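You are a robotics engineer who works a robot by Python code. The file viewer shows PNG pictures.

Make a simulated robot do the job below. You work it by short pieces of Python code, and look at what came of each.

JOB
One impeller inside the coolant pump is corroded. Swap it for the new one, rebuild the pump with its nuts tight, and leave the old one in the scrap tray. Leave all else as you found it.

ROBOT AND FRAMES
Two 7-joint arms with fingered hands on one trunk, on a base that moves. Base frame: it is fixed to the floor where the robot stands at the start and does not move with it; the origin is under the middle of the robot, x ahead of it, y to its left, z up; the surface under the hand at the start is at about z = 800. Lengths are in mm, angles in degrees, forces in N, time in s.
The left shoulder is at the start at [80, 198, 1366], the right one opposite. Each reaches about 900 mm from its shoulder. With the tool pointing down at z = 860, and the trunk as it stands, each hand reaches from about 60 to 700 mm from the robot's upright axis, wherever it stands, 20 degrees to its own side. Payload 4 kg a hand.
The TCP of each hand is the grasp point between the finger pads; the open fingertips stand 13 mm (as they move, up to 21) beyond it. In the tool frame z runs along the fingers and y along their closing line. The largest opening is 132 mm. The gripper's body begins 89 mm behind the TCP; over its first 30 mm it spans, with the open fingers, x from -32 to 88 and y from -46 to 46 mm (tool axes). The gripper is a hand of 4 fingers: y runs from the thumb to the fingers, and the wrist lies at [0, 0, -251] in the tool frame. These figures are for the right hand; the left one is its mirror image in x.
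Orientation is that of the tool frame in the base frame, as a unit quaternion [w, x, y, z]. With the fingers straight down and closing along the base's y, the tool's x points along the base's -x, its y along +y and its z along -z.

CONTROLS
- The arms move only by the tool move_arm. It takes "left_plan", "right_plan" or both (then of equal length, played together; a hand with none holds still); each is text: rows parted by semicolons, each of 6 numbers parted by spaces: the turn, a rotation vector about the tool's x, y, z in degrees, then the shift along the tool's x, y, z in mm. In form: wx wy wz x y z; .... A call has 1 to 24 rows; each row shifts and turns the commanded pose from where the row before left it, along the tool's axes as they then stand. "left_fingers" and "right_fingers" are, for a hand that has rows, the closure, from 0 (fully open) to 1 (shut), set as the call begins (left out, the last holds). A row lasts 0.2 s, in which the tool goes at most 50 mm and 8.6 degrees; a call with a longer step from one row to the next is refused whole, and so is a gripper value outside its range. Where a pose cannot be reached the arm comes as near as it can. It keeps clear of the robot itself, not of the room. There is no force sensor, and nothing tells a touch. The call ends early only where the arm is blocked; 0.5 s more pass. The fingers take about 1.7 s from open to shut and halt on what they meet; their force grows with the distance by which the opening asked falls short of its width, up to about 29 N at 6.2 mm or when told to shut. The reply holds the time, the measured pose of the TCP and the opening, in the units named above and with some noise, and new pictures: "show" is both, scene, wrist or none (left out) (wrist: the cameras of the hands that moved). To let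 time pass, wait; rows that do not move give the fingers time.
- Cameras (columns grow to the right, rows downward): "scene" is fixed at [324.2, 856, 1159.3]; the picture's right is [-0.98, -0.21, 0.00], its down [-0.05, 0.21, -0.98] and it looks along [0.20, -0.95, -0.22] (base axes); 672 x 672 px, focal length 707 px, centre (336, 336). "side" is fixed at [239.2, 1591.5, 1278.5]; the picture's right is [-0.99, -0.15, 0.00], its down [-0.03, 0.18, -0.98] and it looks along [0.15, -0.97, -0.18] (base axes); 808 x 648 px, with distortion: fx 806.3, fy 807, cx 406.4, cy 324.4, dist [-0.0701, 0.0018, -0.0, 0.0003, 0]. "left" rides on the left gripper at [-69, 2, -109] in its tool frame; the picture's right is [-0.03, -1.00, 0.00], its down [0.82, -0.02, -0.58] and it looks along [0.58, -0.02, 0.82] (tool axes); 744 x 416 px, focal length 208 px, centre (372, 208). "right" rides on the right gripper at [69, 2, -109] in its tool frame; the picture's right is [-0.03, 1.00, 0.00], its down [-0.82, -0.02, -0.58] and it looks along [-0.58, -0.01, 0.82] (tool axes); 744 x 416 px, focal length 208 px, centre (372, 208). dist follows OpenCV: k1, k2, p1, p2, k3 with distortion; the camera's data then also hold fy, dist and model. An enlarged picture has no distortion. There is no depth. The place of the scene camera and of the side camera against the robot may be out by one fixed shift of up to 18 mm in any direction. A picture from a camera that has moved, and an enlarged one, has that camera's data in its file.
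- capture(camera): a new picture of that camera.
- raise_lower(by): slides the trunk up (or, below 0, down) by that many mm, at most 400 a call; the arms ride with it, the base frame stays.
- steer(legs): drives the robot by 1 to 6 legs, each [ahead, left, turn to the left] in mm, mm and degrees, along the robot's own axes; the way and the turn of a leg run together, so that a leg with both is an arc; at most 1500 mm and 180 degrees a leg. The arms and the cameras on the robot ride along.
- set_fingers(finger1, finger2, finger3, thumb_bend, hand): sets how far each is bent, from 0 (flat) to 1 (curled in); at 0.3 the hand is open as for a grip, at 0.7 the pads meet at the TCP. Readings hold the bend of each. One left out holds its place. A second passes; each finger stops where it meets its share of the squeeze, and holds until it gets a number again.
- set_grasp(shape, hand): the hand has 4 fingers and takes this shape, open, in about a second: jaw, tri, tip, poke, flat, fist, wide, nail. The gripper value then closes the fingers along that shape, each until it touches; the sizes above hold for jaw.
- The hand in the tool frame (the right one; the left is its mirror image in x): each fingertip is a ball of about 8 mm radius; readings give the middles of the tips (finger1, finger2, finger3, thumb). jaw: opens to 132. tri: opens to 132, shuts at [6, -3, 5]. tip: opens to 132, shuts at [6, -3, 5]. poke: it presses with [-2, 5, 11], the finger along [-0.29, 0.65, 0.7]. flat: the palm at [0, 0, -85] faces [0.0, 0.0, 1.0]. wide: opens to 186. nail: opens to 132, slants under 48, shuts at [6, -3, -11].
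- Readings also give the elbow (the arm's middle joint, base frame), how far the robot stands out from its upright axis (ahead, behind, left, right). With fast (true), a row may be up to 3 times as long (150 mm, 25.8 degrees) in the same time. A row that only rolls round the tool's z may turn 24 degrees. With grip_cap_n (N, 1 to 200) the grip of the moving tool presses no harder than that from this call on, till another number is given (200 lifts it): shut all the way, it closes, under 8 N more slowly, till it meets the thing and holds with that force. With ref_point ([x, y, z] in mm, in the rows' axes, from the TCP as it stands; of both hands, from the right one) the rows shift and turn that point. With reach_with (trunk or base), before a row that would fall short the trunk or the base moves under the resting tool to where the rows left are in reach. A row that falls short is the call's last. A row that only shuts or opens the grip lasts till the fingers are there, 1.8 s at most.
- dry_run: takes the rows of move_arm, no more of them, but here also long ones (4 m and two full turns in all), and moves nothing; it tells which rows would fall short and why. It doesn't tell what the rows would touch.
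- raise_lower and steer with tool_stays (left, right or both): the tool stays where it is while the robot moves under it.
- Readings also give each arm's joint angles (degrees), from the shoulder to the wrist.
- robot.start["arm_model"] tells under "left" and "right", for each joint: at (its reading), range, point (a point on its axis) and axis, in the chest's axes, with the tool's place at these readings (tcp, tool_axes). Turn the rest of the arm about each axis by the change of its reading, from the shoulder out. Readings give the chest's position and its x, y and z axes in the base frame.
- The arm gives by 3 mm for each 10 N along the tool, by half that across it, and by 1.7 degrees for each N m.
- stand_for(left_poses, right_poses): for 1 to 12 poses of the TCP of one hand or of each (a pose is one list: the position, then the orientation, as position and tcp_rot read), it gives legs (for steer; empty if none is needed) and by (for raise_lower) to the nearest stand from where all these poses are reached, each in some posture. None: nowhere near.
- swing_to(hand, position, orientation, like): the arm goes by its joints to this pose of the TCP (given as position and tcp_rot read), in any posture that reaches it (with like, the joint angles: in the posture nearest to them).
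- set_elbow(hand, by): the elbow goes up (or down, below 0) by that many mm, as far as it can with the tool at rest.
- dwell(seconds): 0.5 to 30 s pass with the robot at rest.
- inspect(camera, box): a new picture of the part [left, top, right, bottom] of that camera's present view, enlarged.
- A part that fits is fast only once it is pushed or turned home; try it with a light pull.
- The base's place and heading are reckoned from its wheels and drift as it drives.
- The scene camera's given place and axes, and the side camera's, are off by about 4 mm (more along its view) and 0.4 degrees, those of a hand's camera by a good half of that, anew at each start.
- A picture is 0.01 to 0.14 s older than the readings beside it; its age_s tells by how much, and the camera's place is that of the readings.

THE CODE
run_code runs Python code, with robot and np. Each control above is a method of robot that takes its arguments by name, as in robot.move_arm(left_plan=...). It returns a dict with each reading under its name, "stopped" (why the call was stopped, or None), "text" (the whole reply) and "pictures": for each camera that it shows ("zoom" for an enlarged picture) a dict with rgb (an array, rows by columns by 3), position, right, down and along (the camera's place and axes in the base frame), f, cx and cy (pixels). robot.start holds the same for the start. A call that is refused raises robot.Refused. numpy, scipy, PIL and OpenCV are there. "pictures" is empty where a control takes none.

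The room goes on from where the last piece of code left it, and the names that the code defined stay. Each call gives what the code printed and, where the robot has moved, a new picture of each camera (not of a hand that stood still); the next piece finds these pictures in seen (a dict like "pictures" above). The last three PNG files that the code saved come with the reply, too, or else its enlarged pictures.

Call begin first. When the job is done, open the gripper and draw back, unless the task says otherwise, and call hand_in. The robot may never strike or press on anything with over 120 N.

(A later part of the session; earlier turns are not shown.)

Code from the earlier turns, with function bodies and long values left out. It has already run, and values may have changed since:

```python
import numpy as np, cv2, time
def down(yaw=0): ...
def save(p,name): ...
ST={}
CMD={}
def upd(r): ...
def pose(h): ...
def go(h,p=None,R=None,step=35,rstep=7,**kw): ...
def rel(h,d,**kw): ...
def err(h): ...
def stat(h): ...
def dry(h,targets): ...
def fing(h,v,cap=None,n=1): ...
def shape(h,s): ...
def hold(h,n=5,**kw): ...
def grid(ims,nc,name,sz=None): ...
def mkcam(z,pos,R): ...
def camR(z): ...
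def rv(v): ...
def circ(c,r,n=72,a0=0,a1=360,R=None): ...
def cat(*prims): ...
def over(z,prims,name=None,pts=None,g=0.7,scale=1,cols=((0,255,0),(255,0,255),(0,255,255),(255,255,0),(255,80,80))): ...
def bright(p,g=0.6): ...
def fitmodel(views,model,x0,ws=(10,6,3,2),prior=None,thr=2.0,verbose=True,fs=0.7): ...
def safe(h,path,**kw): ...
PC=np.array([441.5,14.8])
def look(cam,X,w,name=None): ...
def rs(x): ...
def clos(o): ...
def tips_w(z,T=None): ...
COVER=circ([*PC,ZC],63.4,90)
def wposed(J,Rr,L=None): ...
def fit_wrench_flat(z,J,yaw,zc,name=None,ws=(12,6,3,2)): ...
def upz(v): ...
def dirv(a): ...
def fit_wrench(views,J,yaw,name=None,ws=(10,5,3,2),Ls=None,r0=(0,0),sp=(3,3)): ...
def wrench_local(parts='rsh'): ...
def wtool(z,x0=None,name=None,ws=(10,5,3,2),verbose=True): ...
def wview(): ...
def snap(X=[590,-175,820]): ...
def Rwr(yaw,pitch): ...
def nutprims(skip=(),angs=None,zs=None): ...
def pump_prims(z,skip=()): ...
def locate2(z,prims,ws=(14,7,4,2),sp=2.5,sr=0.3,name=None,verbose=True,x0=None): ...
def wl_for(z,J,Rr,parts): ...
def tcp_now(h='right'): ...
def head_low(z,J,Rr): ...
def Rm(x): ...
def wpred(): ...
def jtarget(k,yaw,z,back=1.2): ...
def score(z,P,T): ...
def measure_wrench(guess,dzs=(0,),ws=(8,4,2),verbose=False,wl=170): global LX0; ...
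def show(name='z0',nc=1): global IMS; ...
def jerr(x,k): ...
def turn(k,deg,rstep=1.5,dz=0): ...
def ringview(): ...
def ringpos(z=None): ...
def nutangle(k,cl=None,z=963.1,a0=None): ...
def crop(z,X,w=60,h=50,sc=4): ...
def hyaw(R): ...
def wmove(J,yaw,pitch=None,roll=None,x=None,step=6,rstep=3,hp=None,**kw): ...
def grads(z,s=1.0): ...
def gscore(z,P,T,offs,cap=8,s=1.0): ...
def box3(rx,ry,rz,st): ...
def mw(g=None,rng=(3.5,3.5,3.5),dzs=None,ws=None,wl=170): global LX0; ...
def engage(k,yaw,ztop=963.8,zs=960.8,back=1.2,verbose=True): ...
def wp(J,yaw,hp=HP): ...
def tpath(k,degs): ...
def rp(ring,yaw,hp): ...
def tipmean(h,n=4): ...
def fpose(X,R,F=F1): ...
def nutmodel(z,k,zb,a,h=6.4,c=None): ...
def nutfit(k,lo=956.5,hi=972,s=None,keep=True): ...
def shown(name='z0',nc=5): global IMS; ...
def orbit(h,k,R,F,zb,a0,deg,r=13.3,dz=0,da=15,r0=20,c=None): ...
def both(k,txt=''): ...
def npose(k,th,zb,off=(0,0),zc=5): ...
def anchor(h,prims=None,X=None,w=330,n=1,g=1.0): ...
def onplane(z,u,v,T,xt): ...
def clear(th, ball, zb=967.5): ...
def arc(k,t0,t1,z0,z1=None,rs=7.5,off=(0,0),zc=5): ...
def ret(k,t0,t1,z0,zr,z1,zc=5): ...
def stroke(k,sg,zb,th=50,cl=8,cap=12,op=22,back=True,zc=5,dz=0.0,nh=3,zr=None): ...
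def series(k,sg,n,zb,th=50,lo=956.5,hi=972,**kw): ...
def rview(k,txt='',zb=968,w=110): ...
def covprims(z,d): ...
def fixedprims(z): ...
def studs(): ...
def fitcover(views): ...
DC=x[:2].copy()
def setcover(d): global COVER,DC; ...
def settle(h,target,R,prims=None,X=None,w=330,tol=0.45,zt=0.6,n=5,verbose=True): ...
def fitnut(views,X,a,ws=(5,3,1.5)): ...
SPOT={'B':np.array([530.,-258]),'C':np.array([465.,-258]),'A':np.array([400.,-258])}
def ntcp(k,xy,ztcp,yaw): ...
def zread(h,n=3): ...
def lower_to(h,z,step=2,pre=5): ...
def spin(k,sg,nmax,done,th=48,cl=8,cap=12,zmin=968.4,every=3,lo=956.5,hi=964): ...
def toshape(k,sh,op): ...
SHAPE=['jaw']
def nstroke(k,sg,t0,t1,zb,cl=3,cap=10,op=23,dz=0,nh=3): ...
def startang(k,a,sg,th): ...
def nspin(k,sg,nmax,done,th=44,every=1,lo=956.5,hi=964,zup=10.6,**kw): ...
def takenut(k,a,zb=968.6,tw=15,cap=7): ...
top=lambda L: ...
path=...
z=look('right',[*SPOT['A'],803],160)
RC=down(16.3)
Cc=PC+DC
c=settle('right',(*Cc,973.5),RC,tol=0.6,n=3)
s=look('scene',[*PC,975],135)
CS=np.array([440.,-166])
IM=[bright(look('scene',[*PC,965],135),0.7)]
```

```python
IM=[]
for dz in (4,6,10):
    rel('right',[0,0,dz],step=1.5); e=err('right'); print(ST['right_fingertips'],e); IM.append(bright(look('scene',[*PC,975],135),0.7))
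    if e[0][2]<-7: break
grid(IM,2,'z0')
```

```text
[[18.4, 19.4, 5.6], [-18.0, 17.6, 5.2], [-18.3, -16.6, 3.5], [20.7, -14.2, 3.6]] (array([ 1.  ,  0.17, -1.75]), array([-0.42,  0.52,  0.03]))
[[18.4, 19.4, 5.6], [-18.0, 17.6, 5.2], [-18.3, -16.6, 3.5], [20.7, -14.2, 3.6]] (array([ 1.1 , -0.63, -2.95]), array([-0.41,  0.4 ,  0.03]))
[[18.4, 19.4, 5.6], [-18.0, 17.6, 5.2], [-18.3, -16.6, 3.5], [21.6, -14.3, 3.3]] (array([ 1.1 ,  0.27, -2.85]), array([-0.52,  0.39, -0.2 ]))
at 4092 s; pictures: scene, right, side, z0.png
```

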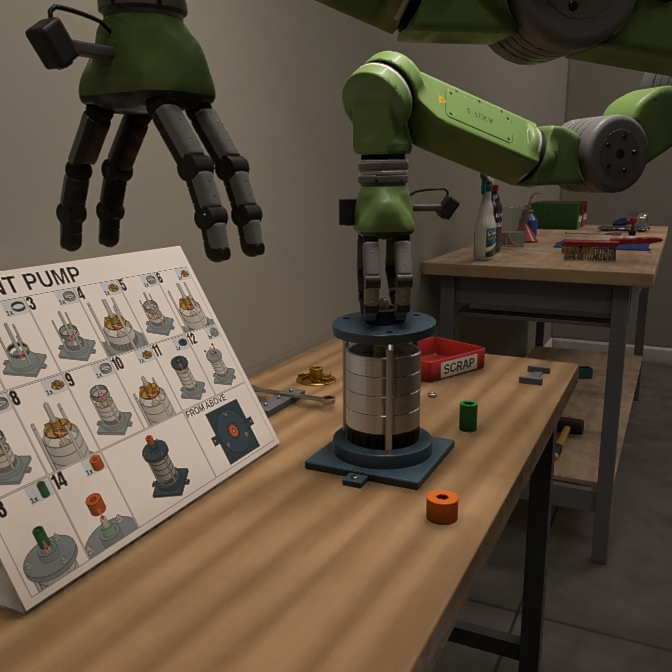

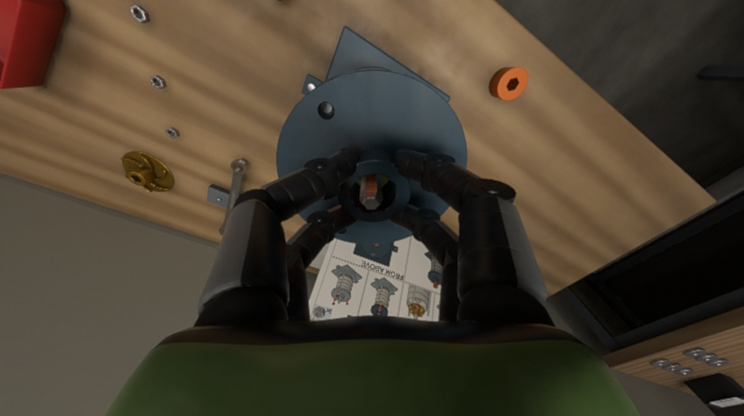

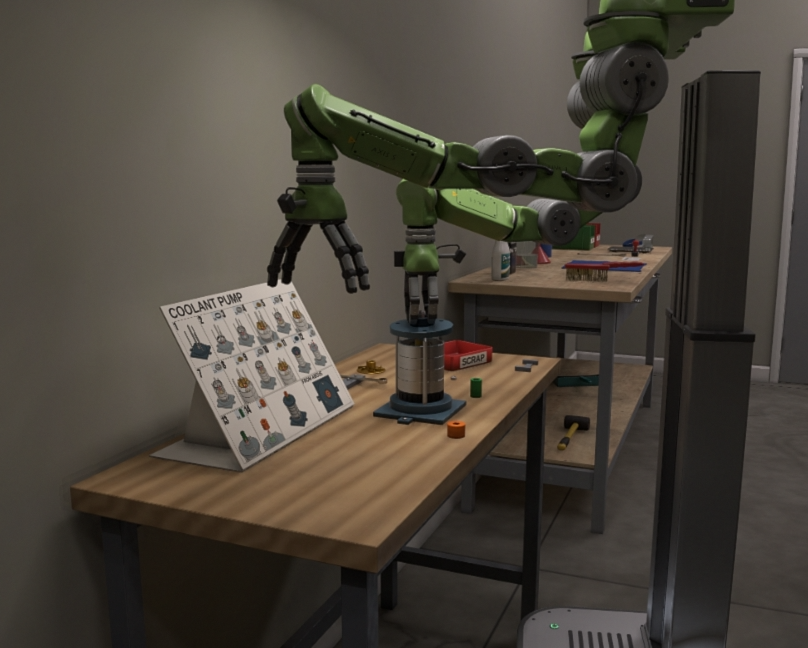

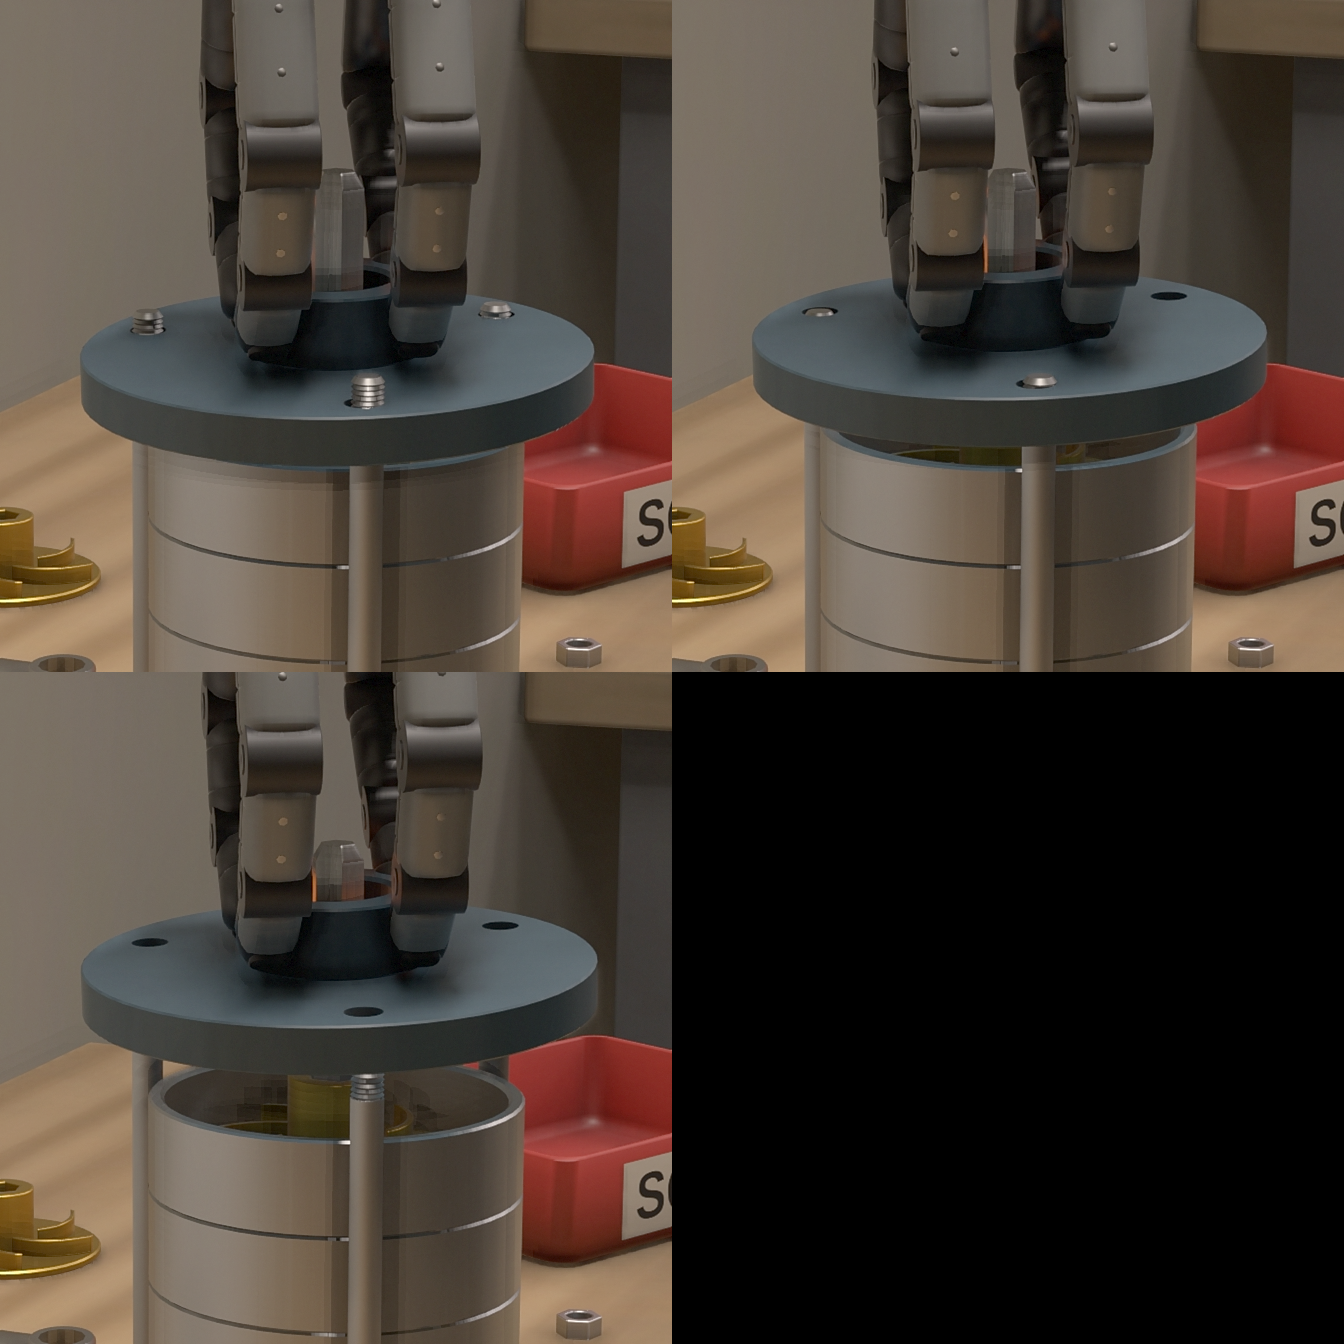

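```python
for i in range(3):
    upd(robot.dwell(seconds=1.5)); print(ST['right_fingertips'],ST['right_bend'])
rel('right',[0,0,20],step=3); print(ST['right_fingertips'],err('right'))
rel('right',[0,0,34],step=5); print(ST['right_fingertips'],err('right'))
s=look('scene',[*PC,990],150); save(bright(s,0.7),'z0')
def fitdisc(views,x0,prims,ws=(10,5,3,2),prior=None):
    """x: centre xyz, tilt about x,y (deg); prims(view)->local P,T"""
    def model(x,i):
        P,T=prims(views[i],x); Rr=rv([x[3],x[4],0]); return (views[i],P@Rr.T+x[:3],T@Rr.T)
    x=fitmodel(views,model,np.array(x0,float),ws=ws,prior=prior or (lambda x:x[3:5]/5)); return x,model
def covl(z,x):
    v=z['position'][:2]-x[:2]; a=np.degrees(np.arctan2(v[1],v[0]))
    return cat(circ([0,0,0],63.4,90),circ([0,0,-11.7],63.4,30,a-60,a+60))
z=look('right',CMD['right'][0]-[0,0,15],330)
x,m=fitdisc([s,z],[*Cc,pose('right')[0][2]-16.5,0,0],covl); print(x,pose('right')[0])
over(z,[m(x,1)[1:]],'z1')
```

```text
[[18.4, 19.4, 5.6], [-18.0, 17.6, 5.2], [-18.3, -16.6, 3.5], [21.6, -14.3, 3.3]] [0.64, 0.65, 0.65, 0.64]
[[18.4, 19.4, 5.6], [-18.0, 17.6, 5.2], [-18.3, -16.6, 3.5], [21.6, -14.3, 3.3]] [0.64, 0.65, 0.65, 0.64]
[[18.4, 19.4, 5.6], [-18.0, 17.6, 5.2], [-18.3, -16.6, 3.5], [21.6, -14.3, 3.3]] [0.64, 0.65, 0.65, 0.64]
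[[18.4, 19.4, 5.6], [-18.0, 17.6, 5.2], [-18.3, -16.6, 3.5], [21.6, -14.3, 3.3]] (array([1.  , 1.27, 0.65]), array([-0.42,  0.52, -0.32]))
[[18.4, 19.4, 5.6], [-18.0, 17.6, 5.2], [-18.3, -16.6, 3.5], [21.6, -14.3, 3.3]] (array([1.4 , 1.17, 0.95]), array([-0.29,  0.42, -0.32]))
fit n 127 of 240 med 0.33 inl 0.87
[ 441.43   16.31 1037.94   -3.23    1.11] [ 443.6   16.9 1054.5]
at 4100 s; pictures: scene, right, side, z0.png, z1.png
```

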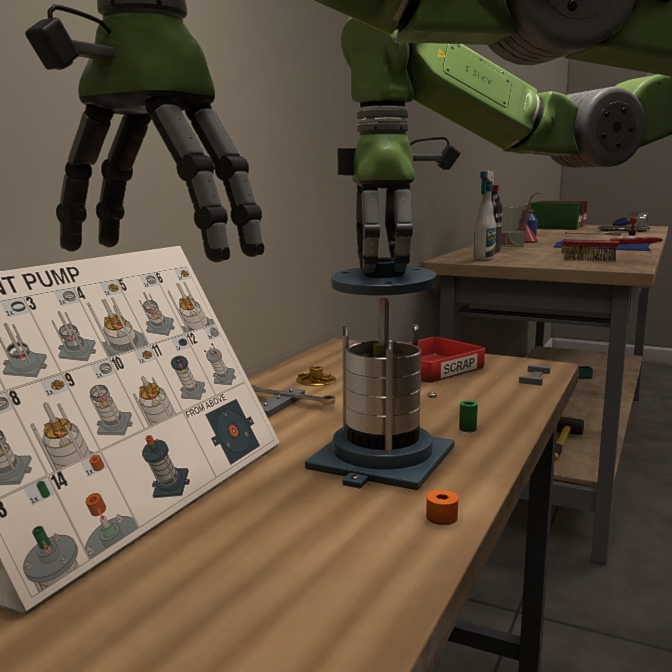

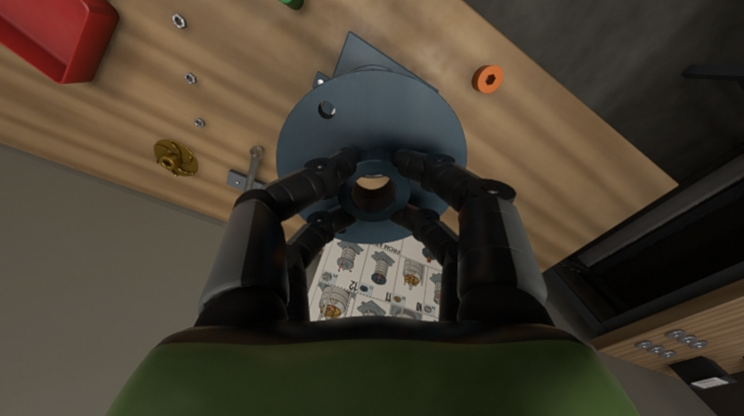

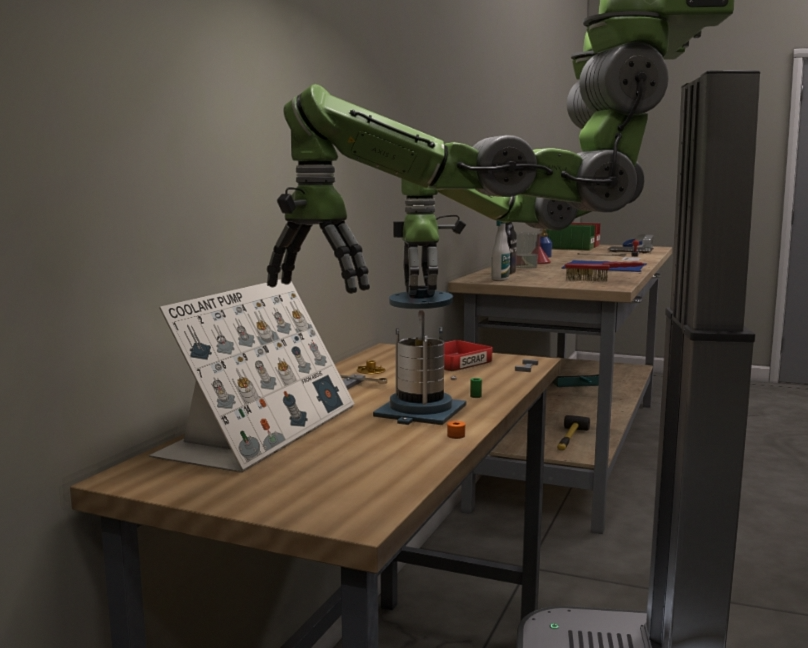

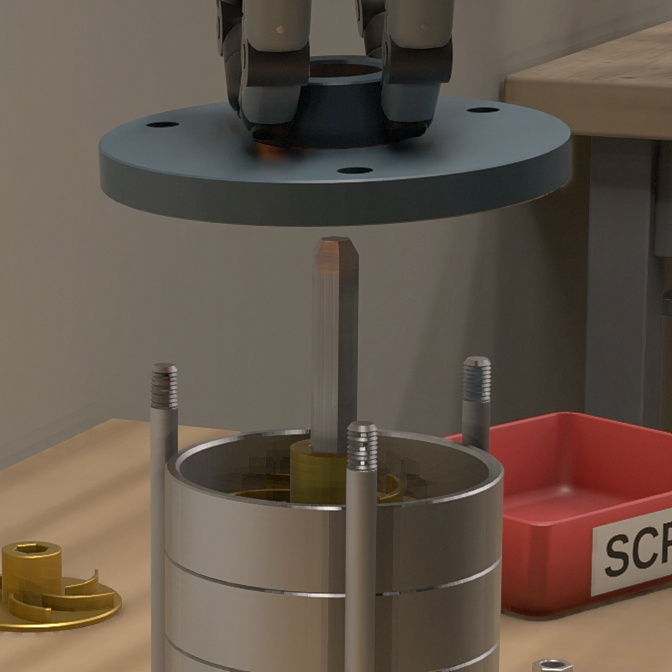

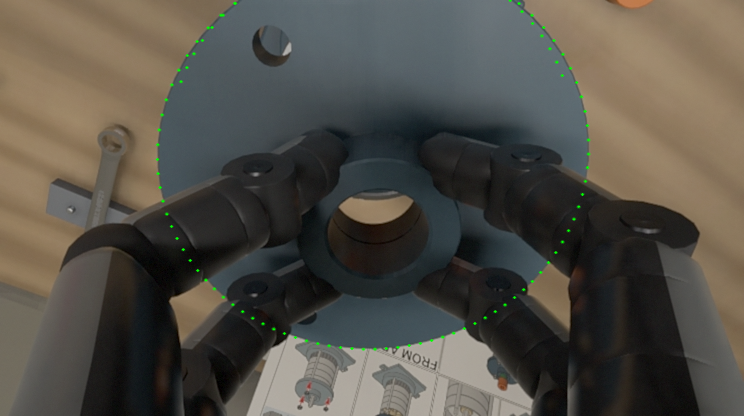

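```python
RCl=rv([3.0,-1.0,0])@RC
safe('right',[((*(CS+[0,10]),1052),RCl),((*CS,1000),RCl),((*CS,850),RCl)],step=15); hold('right',2); print(ST['right_fingertips'])
z=look('right',[*CS,830],330); save(z,'z1')
print(lower_to('right',828.3),err('right'),ST['right_fingertips'])
rel('right',[0,0,-1],step=1); print(zread('right'))
fing('right',clos(30),cap=7,n=3); fing('right',clos(56),cap=7,n=3); rel('right',[0,0,40],step=8)
z=look('right',[*CS,815],330); save(z,'z0')
```

```text
[[18.4, 19.4, 5.6], [-18.0, 17.6, 5.2], [-18.3, -16.6, 3.5], [21.6, -14.3, 3.3]]
[ 438.15 -165.9   828.95] (array([-1.9,  0.1,  2.1]), array([-0.32,  0.11, -0.2 ])) [[18.4, 19.4, 5.6], [-18.4, 16.5, 4.2], [-18.3, -16.6, 3.5], [21.6, -14.3, 3.3]]
[ 438.1 -165.9  828.8]
at 4122 s; pictures: scene, right, side, z1.png, z0.png
```

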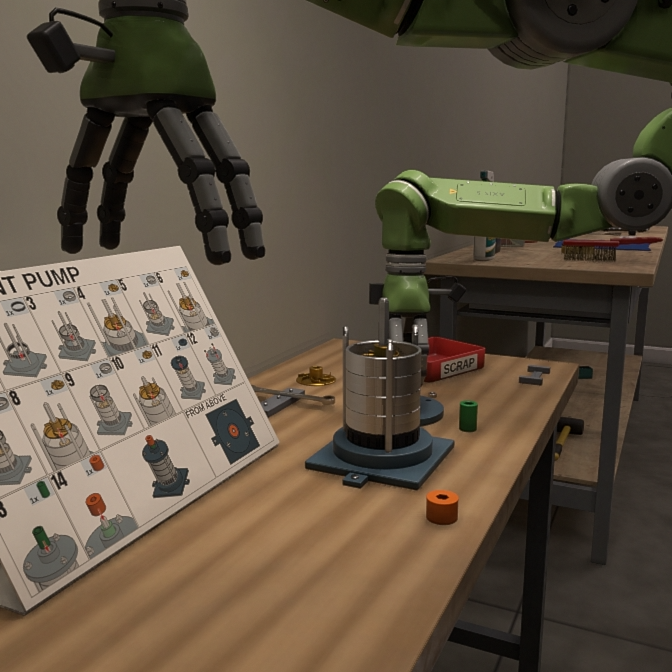

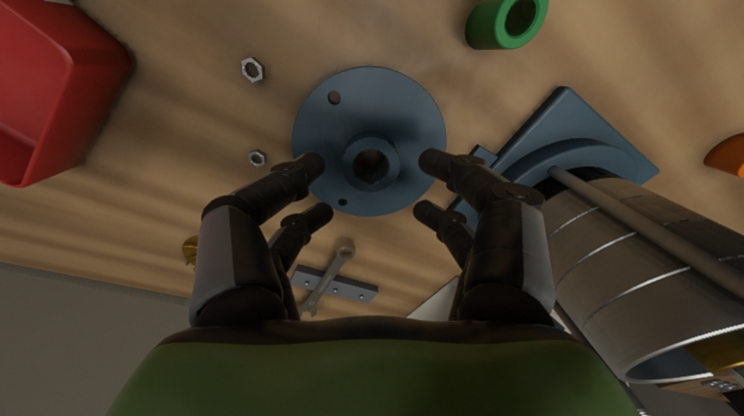

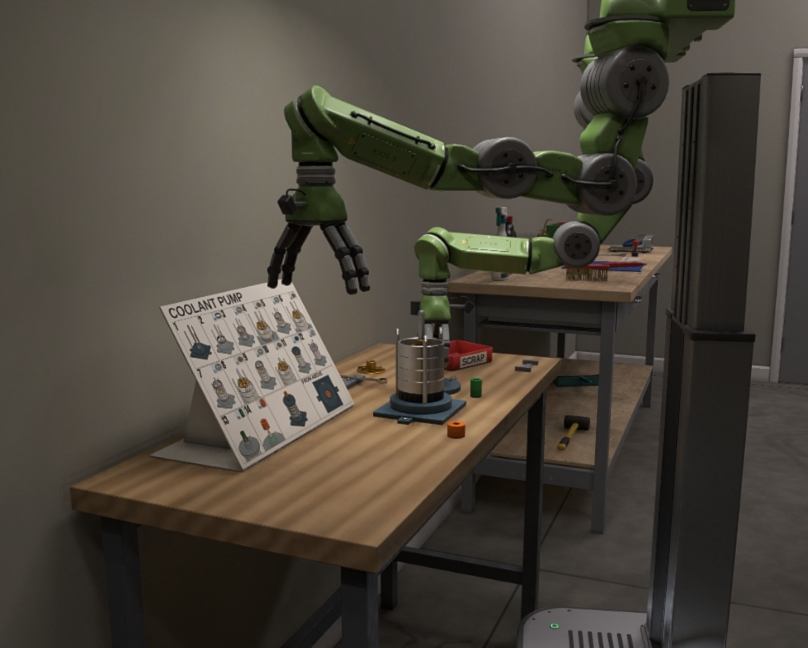

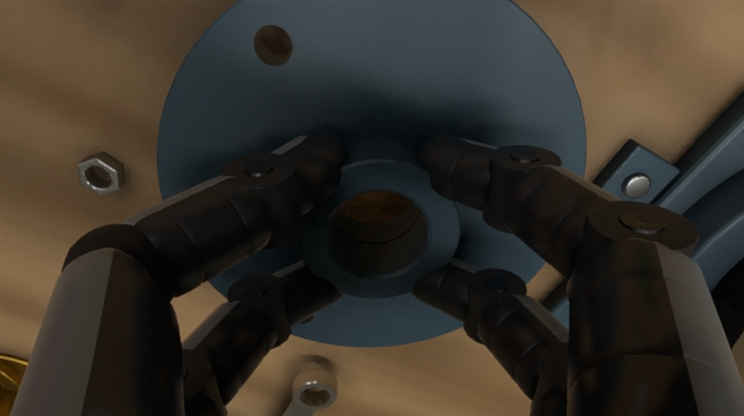

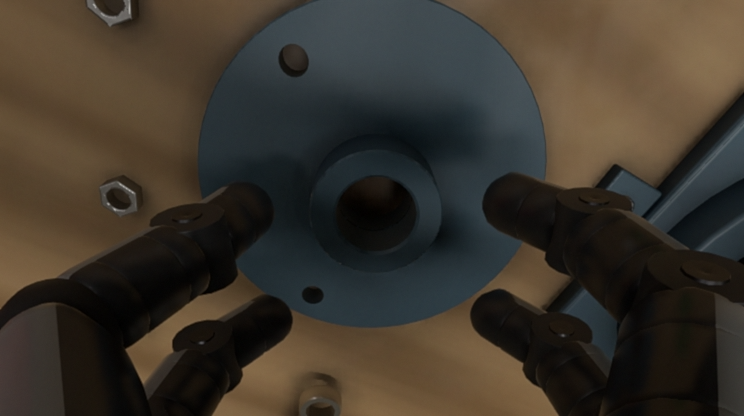

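```python
rel('right',[0,-10,170],step=25); fing('right',0,cap=200,n=2)
safe('right',[((*(PC+45*dirv(16.3)),1050),RC)],step=25); hold('right',3)
z=look('right',[*PC,935],210); s=look('scene',[*PC,945],135)
def stackprims(zt): return cat(circ([*PC,zt],46.7,70),circ([*PC,zt],43.4,70),studs(),studs())
over(z,[stackprims(945.3),circ([*PC,950],11.8,30),circ([*PC,928.5],35.4,60)],'z1',scale=2); over(s,[stackprims(945.3),circ([*PC,950],11.8,30)],'z0',scale=2)
```

```text
at 4131 s; pictures: scene, right, side, z1.png, z0.png
```

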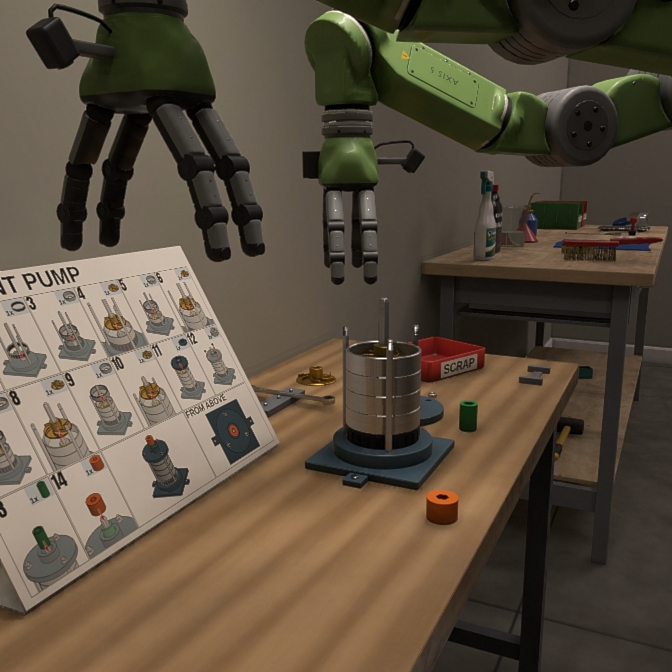

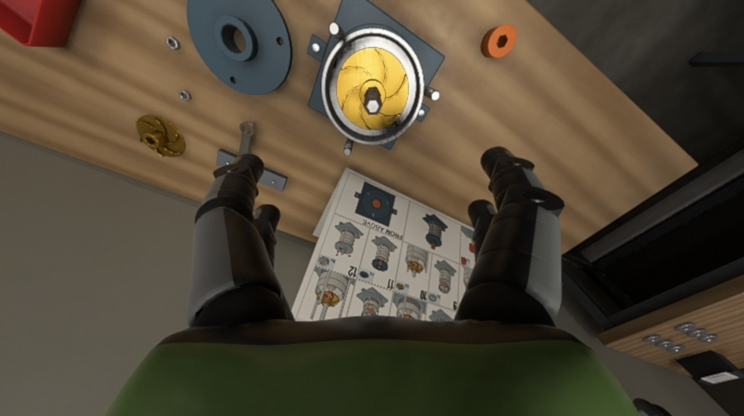

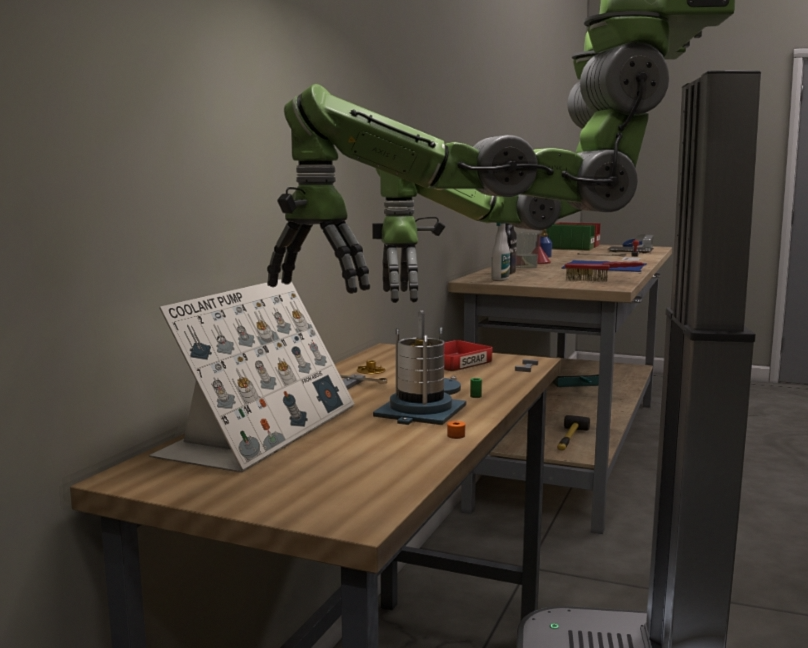

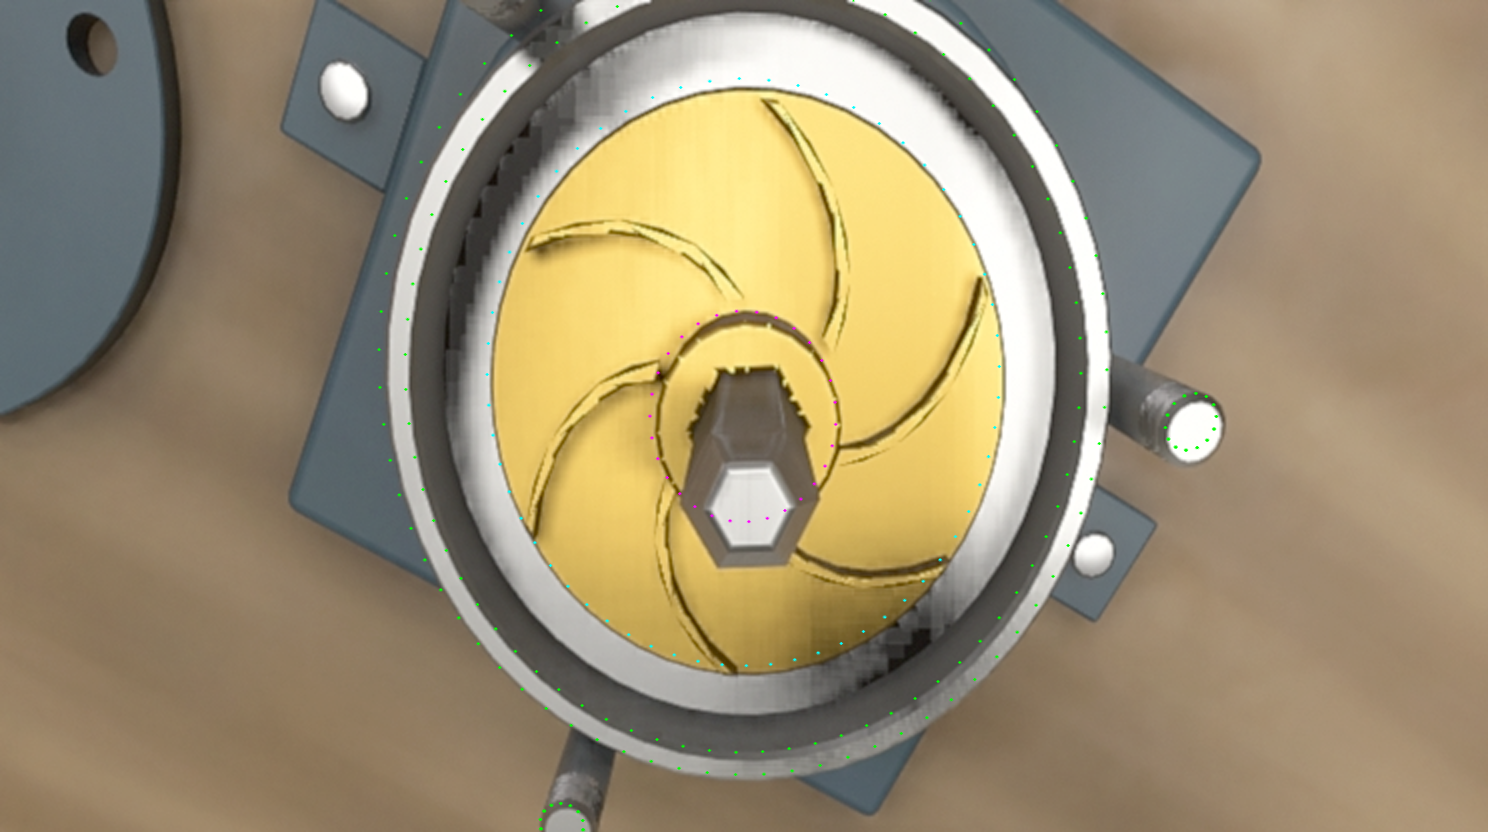

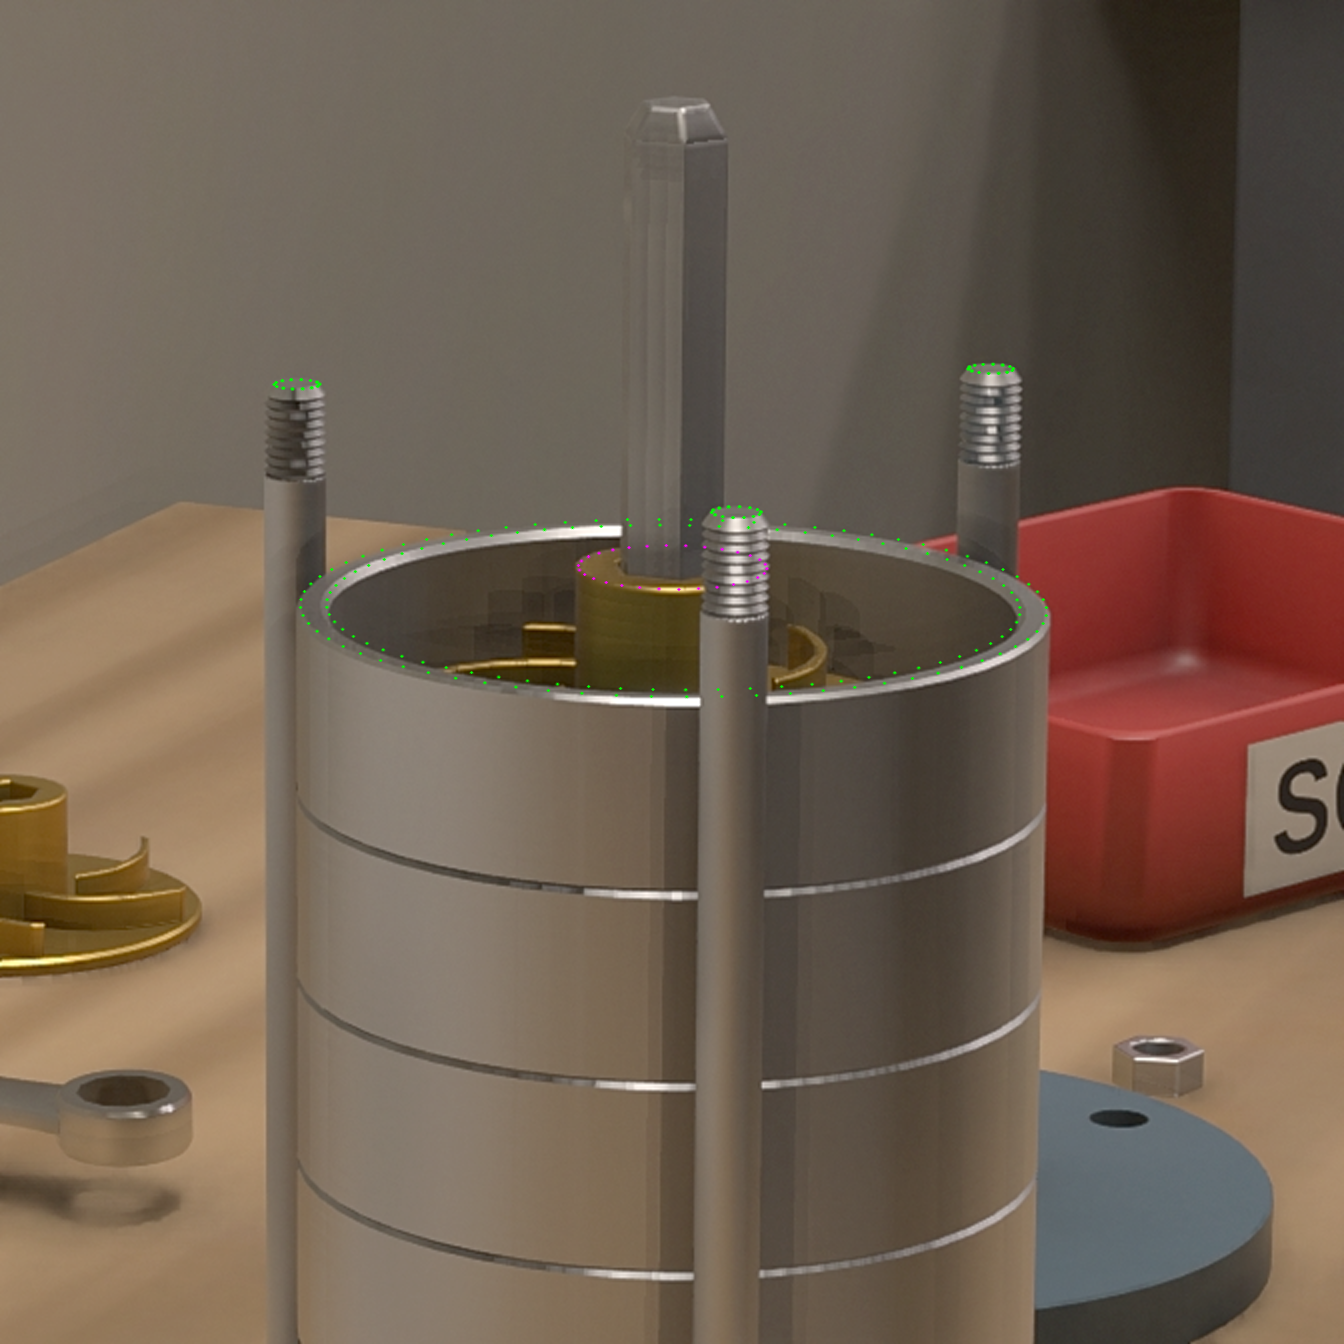

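```python
def model(x,i):
    zz=[s,z][i]
    if i: zz=mkcam(zz,zz['position']+x[5:8],camR(zz))
    return (zz,*cat(circ([x[0],x[1],x[2]],x[3],80),circ([x[0],x[1],x[2]],x[4],80),studs(),studs()))
x=fitmodel([s,z],model,[*PC,944.8,46.7,43.4,0,0,0],ws=(5,3,2),prior=lambda x:x[5:]/2); print(x)
over(model(x,1)[0],[model(x,1)[1:]],'z2',scale=2)
CH=x[:2].copy(); ZCH,RO,RI=x[2:5]
def STK(zt,c=None):
    c=CH if c is None else c
    return cat(circ([*c,zt],RO,70),circ([*c,zt],RI,70),studs(),studs())
US=np.array([432.,180])
print(dry('right',[((*CH,1030),RC),((*CH,941),RC),((*CH,1050),RC),((*US,1050),RC),((*US,819),RC)]))
fing('right',clos(106),cap=200,n=3)
go('right',(*CH,1030),RC,step=15); go('right',(*CH,990),RC,step=10); hold('right',2); c,e=anchor('right',STK(ZCH),[*PC,945],300,n=2,g=0.8); print(e)
go('right',(*CH,962),RC,step=5); c,e=anchor('right',STK(ZCH),[*PC,945],330,g=0.6); print(e)
over(c,[STK(ZCH)],'z1',scale=2); save(bright(look('scene',[*PC,955],135),0.7),'z0')
```

```text
fit n 304 of 488 med 0.2 inl 0.9
[441.29  14.5  944.25  46.94  44.29  -1.15  -1.29   1.63]
every row is in reach
right fingertips at the last pose, as now bent (base frame): [[395.0, 244.0, 813.0], [429.0, 255.0, 813.0], [470.0, 113.0, 813.0], [435.0, 103.0, 813.0]]
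[-0.01 -1.68  0.38]
[0.58 0.19 0.4 ]
at 4138 s; pictures: scene, right, side, z2.png, z1.png, z0.png
```

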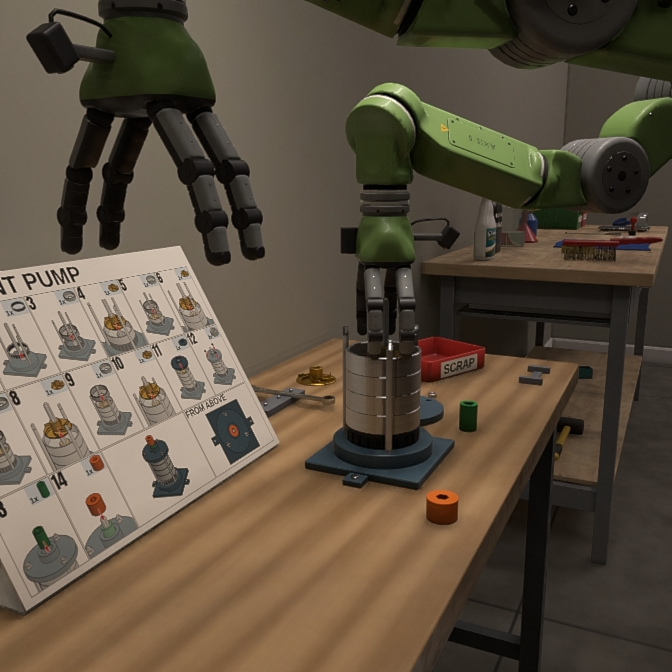

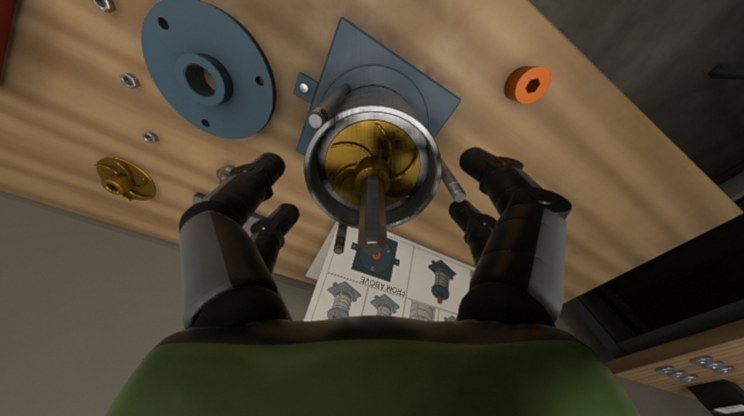

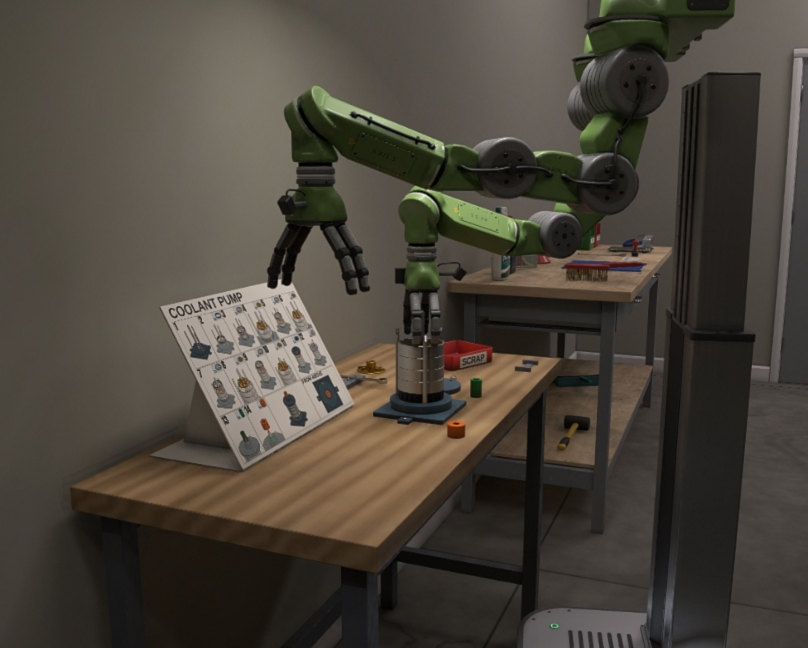

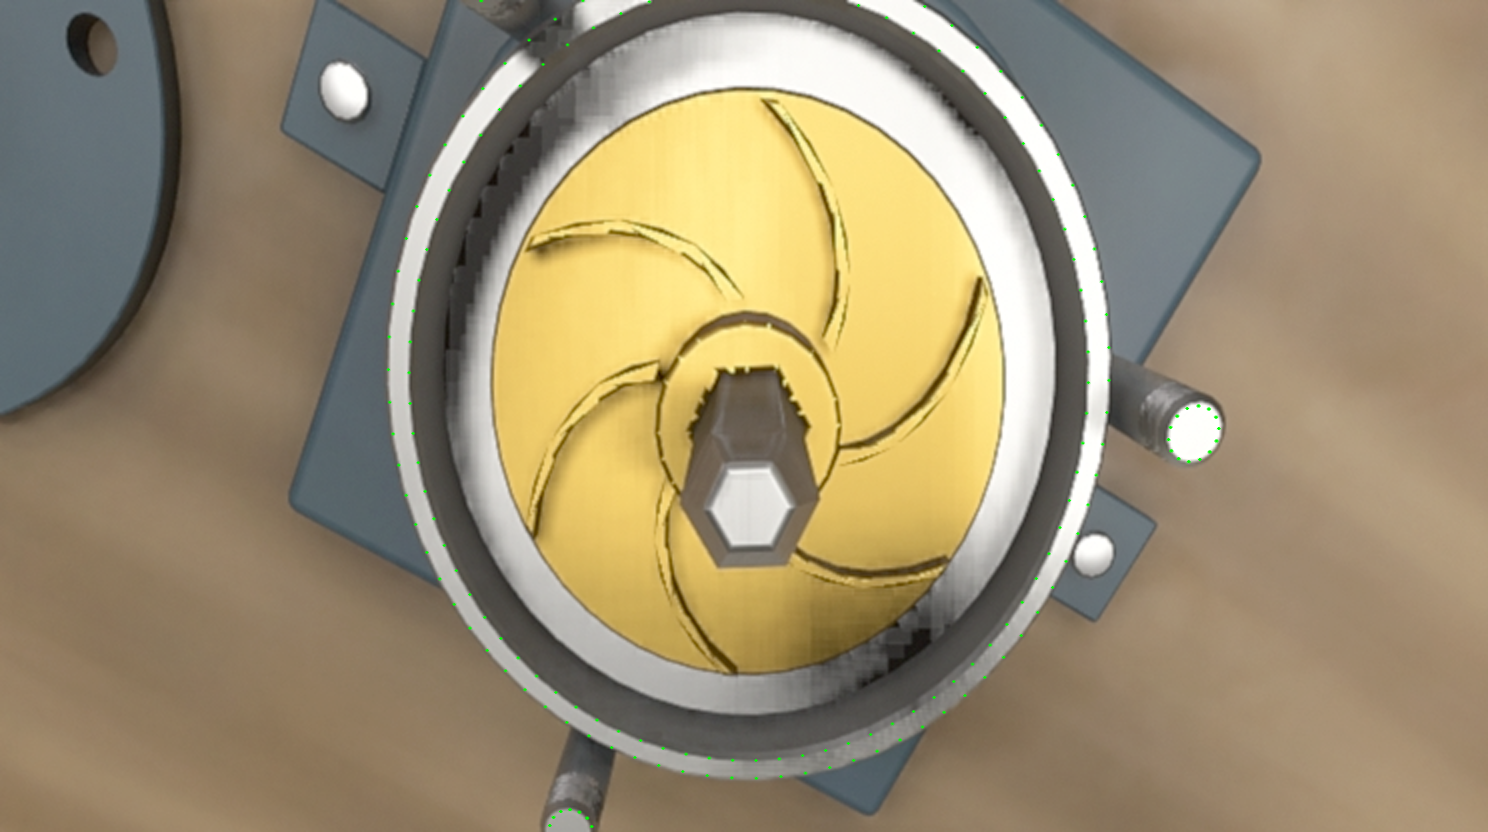

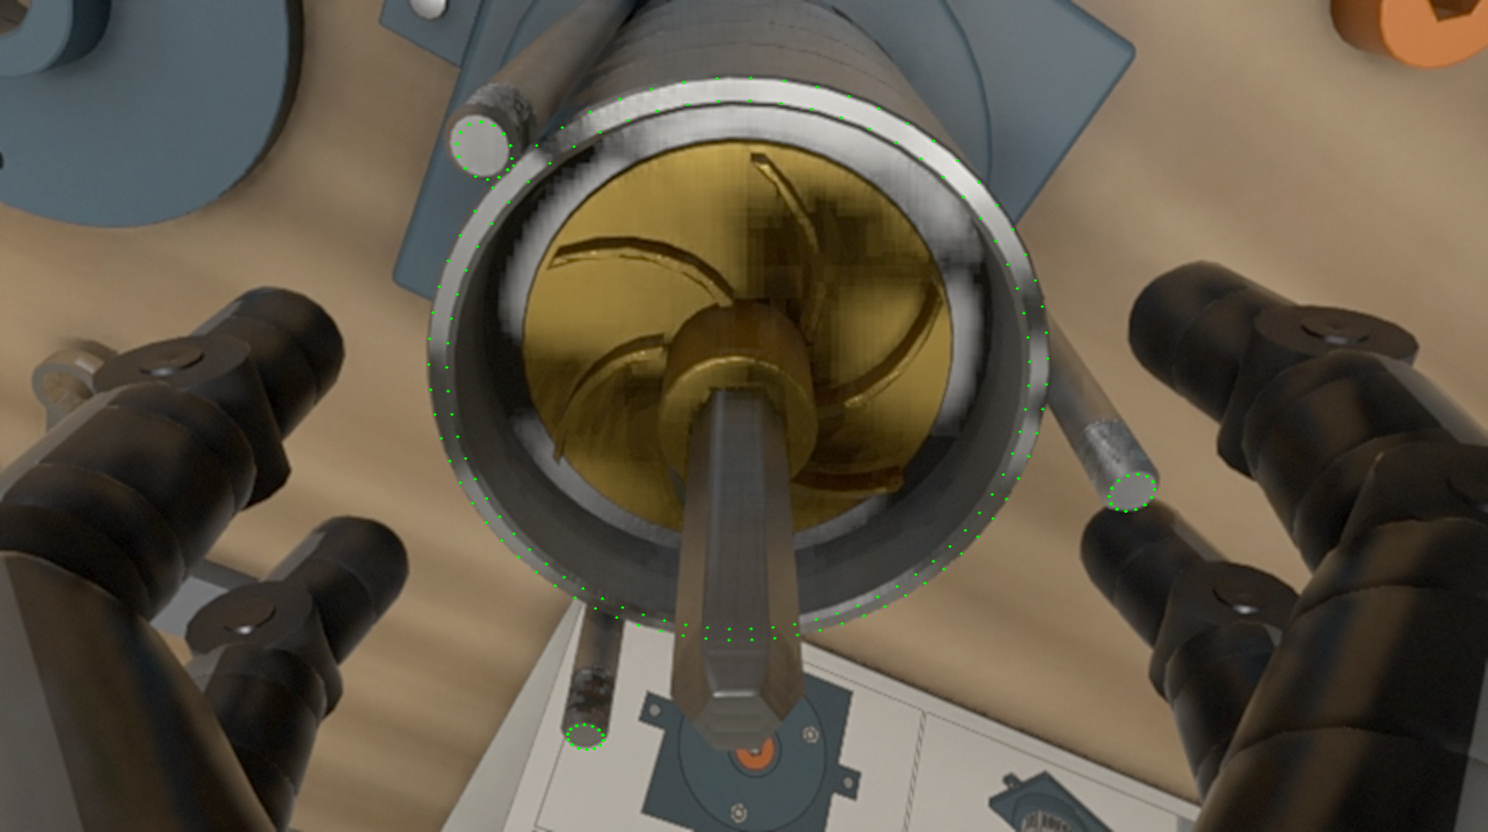

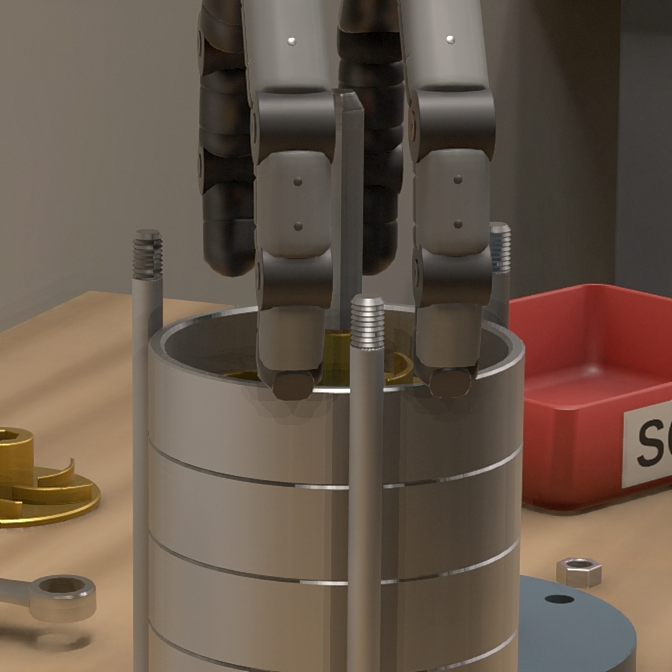

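```python
go('right',(*CH,941.5),RC,step=4); c=settle('right',(*CH,941.5),RC,STK(ZCH),[*PC,945],330,tol=0.6,n=3)
print(fing('right',1.0,cap=7,n=1),ST['right_fingertips']); print(fing('right',1.0,cap=18,n=3),ST['right_fingertips'],err('right'))
IM=[bright(look('scene',[*PC,945],135),0.7)]
rel('right',[0,0,8],step=1.5); print(ST['right_fingertips'],err('right')); IM.append(bright(look('scene',[*PC,945],135),0.7)); grid(IM,2,'z0')
z=look('right',[*PC,945],330); save(bright(z,0.7),'z1')
```

```text
e [-0.16 -1.06  0.05]  e [-0.5   0.08 -0.8 ]  e [0.06 0.1  0.56]
78.6 [[18.5, 46.9, 4.9], [-17.9, 46.6, 5.0], [-18.4, -47.0, 5.4], [17.0, -49.1, 4.7]]
76.3 [[18.1, 46.4, 5.2], [-17.9, 46.6, 5.0], [-17.8, -46.2, 4.6], [18.9, -47.5, 5.3]] (array([ 2.08,  0.44, -0.18]), array([-0.18, -0.37,  0.14]))
[[18.1, 46.4, 5.2], [-17.9, 46.6, 5.0], [-17.8, -46.2, 4.6], [18.9, -47.5, 5.3]] (array([ 1.18,  0.64, -3.88]), array([-0.18, -0.37,  0.14]))
at 4144 s; pictures: scene, right, side, z0.png, z1.png
```

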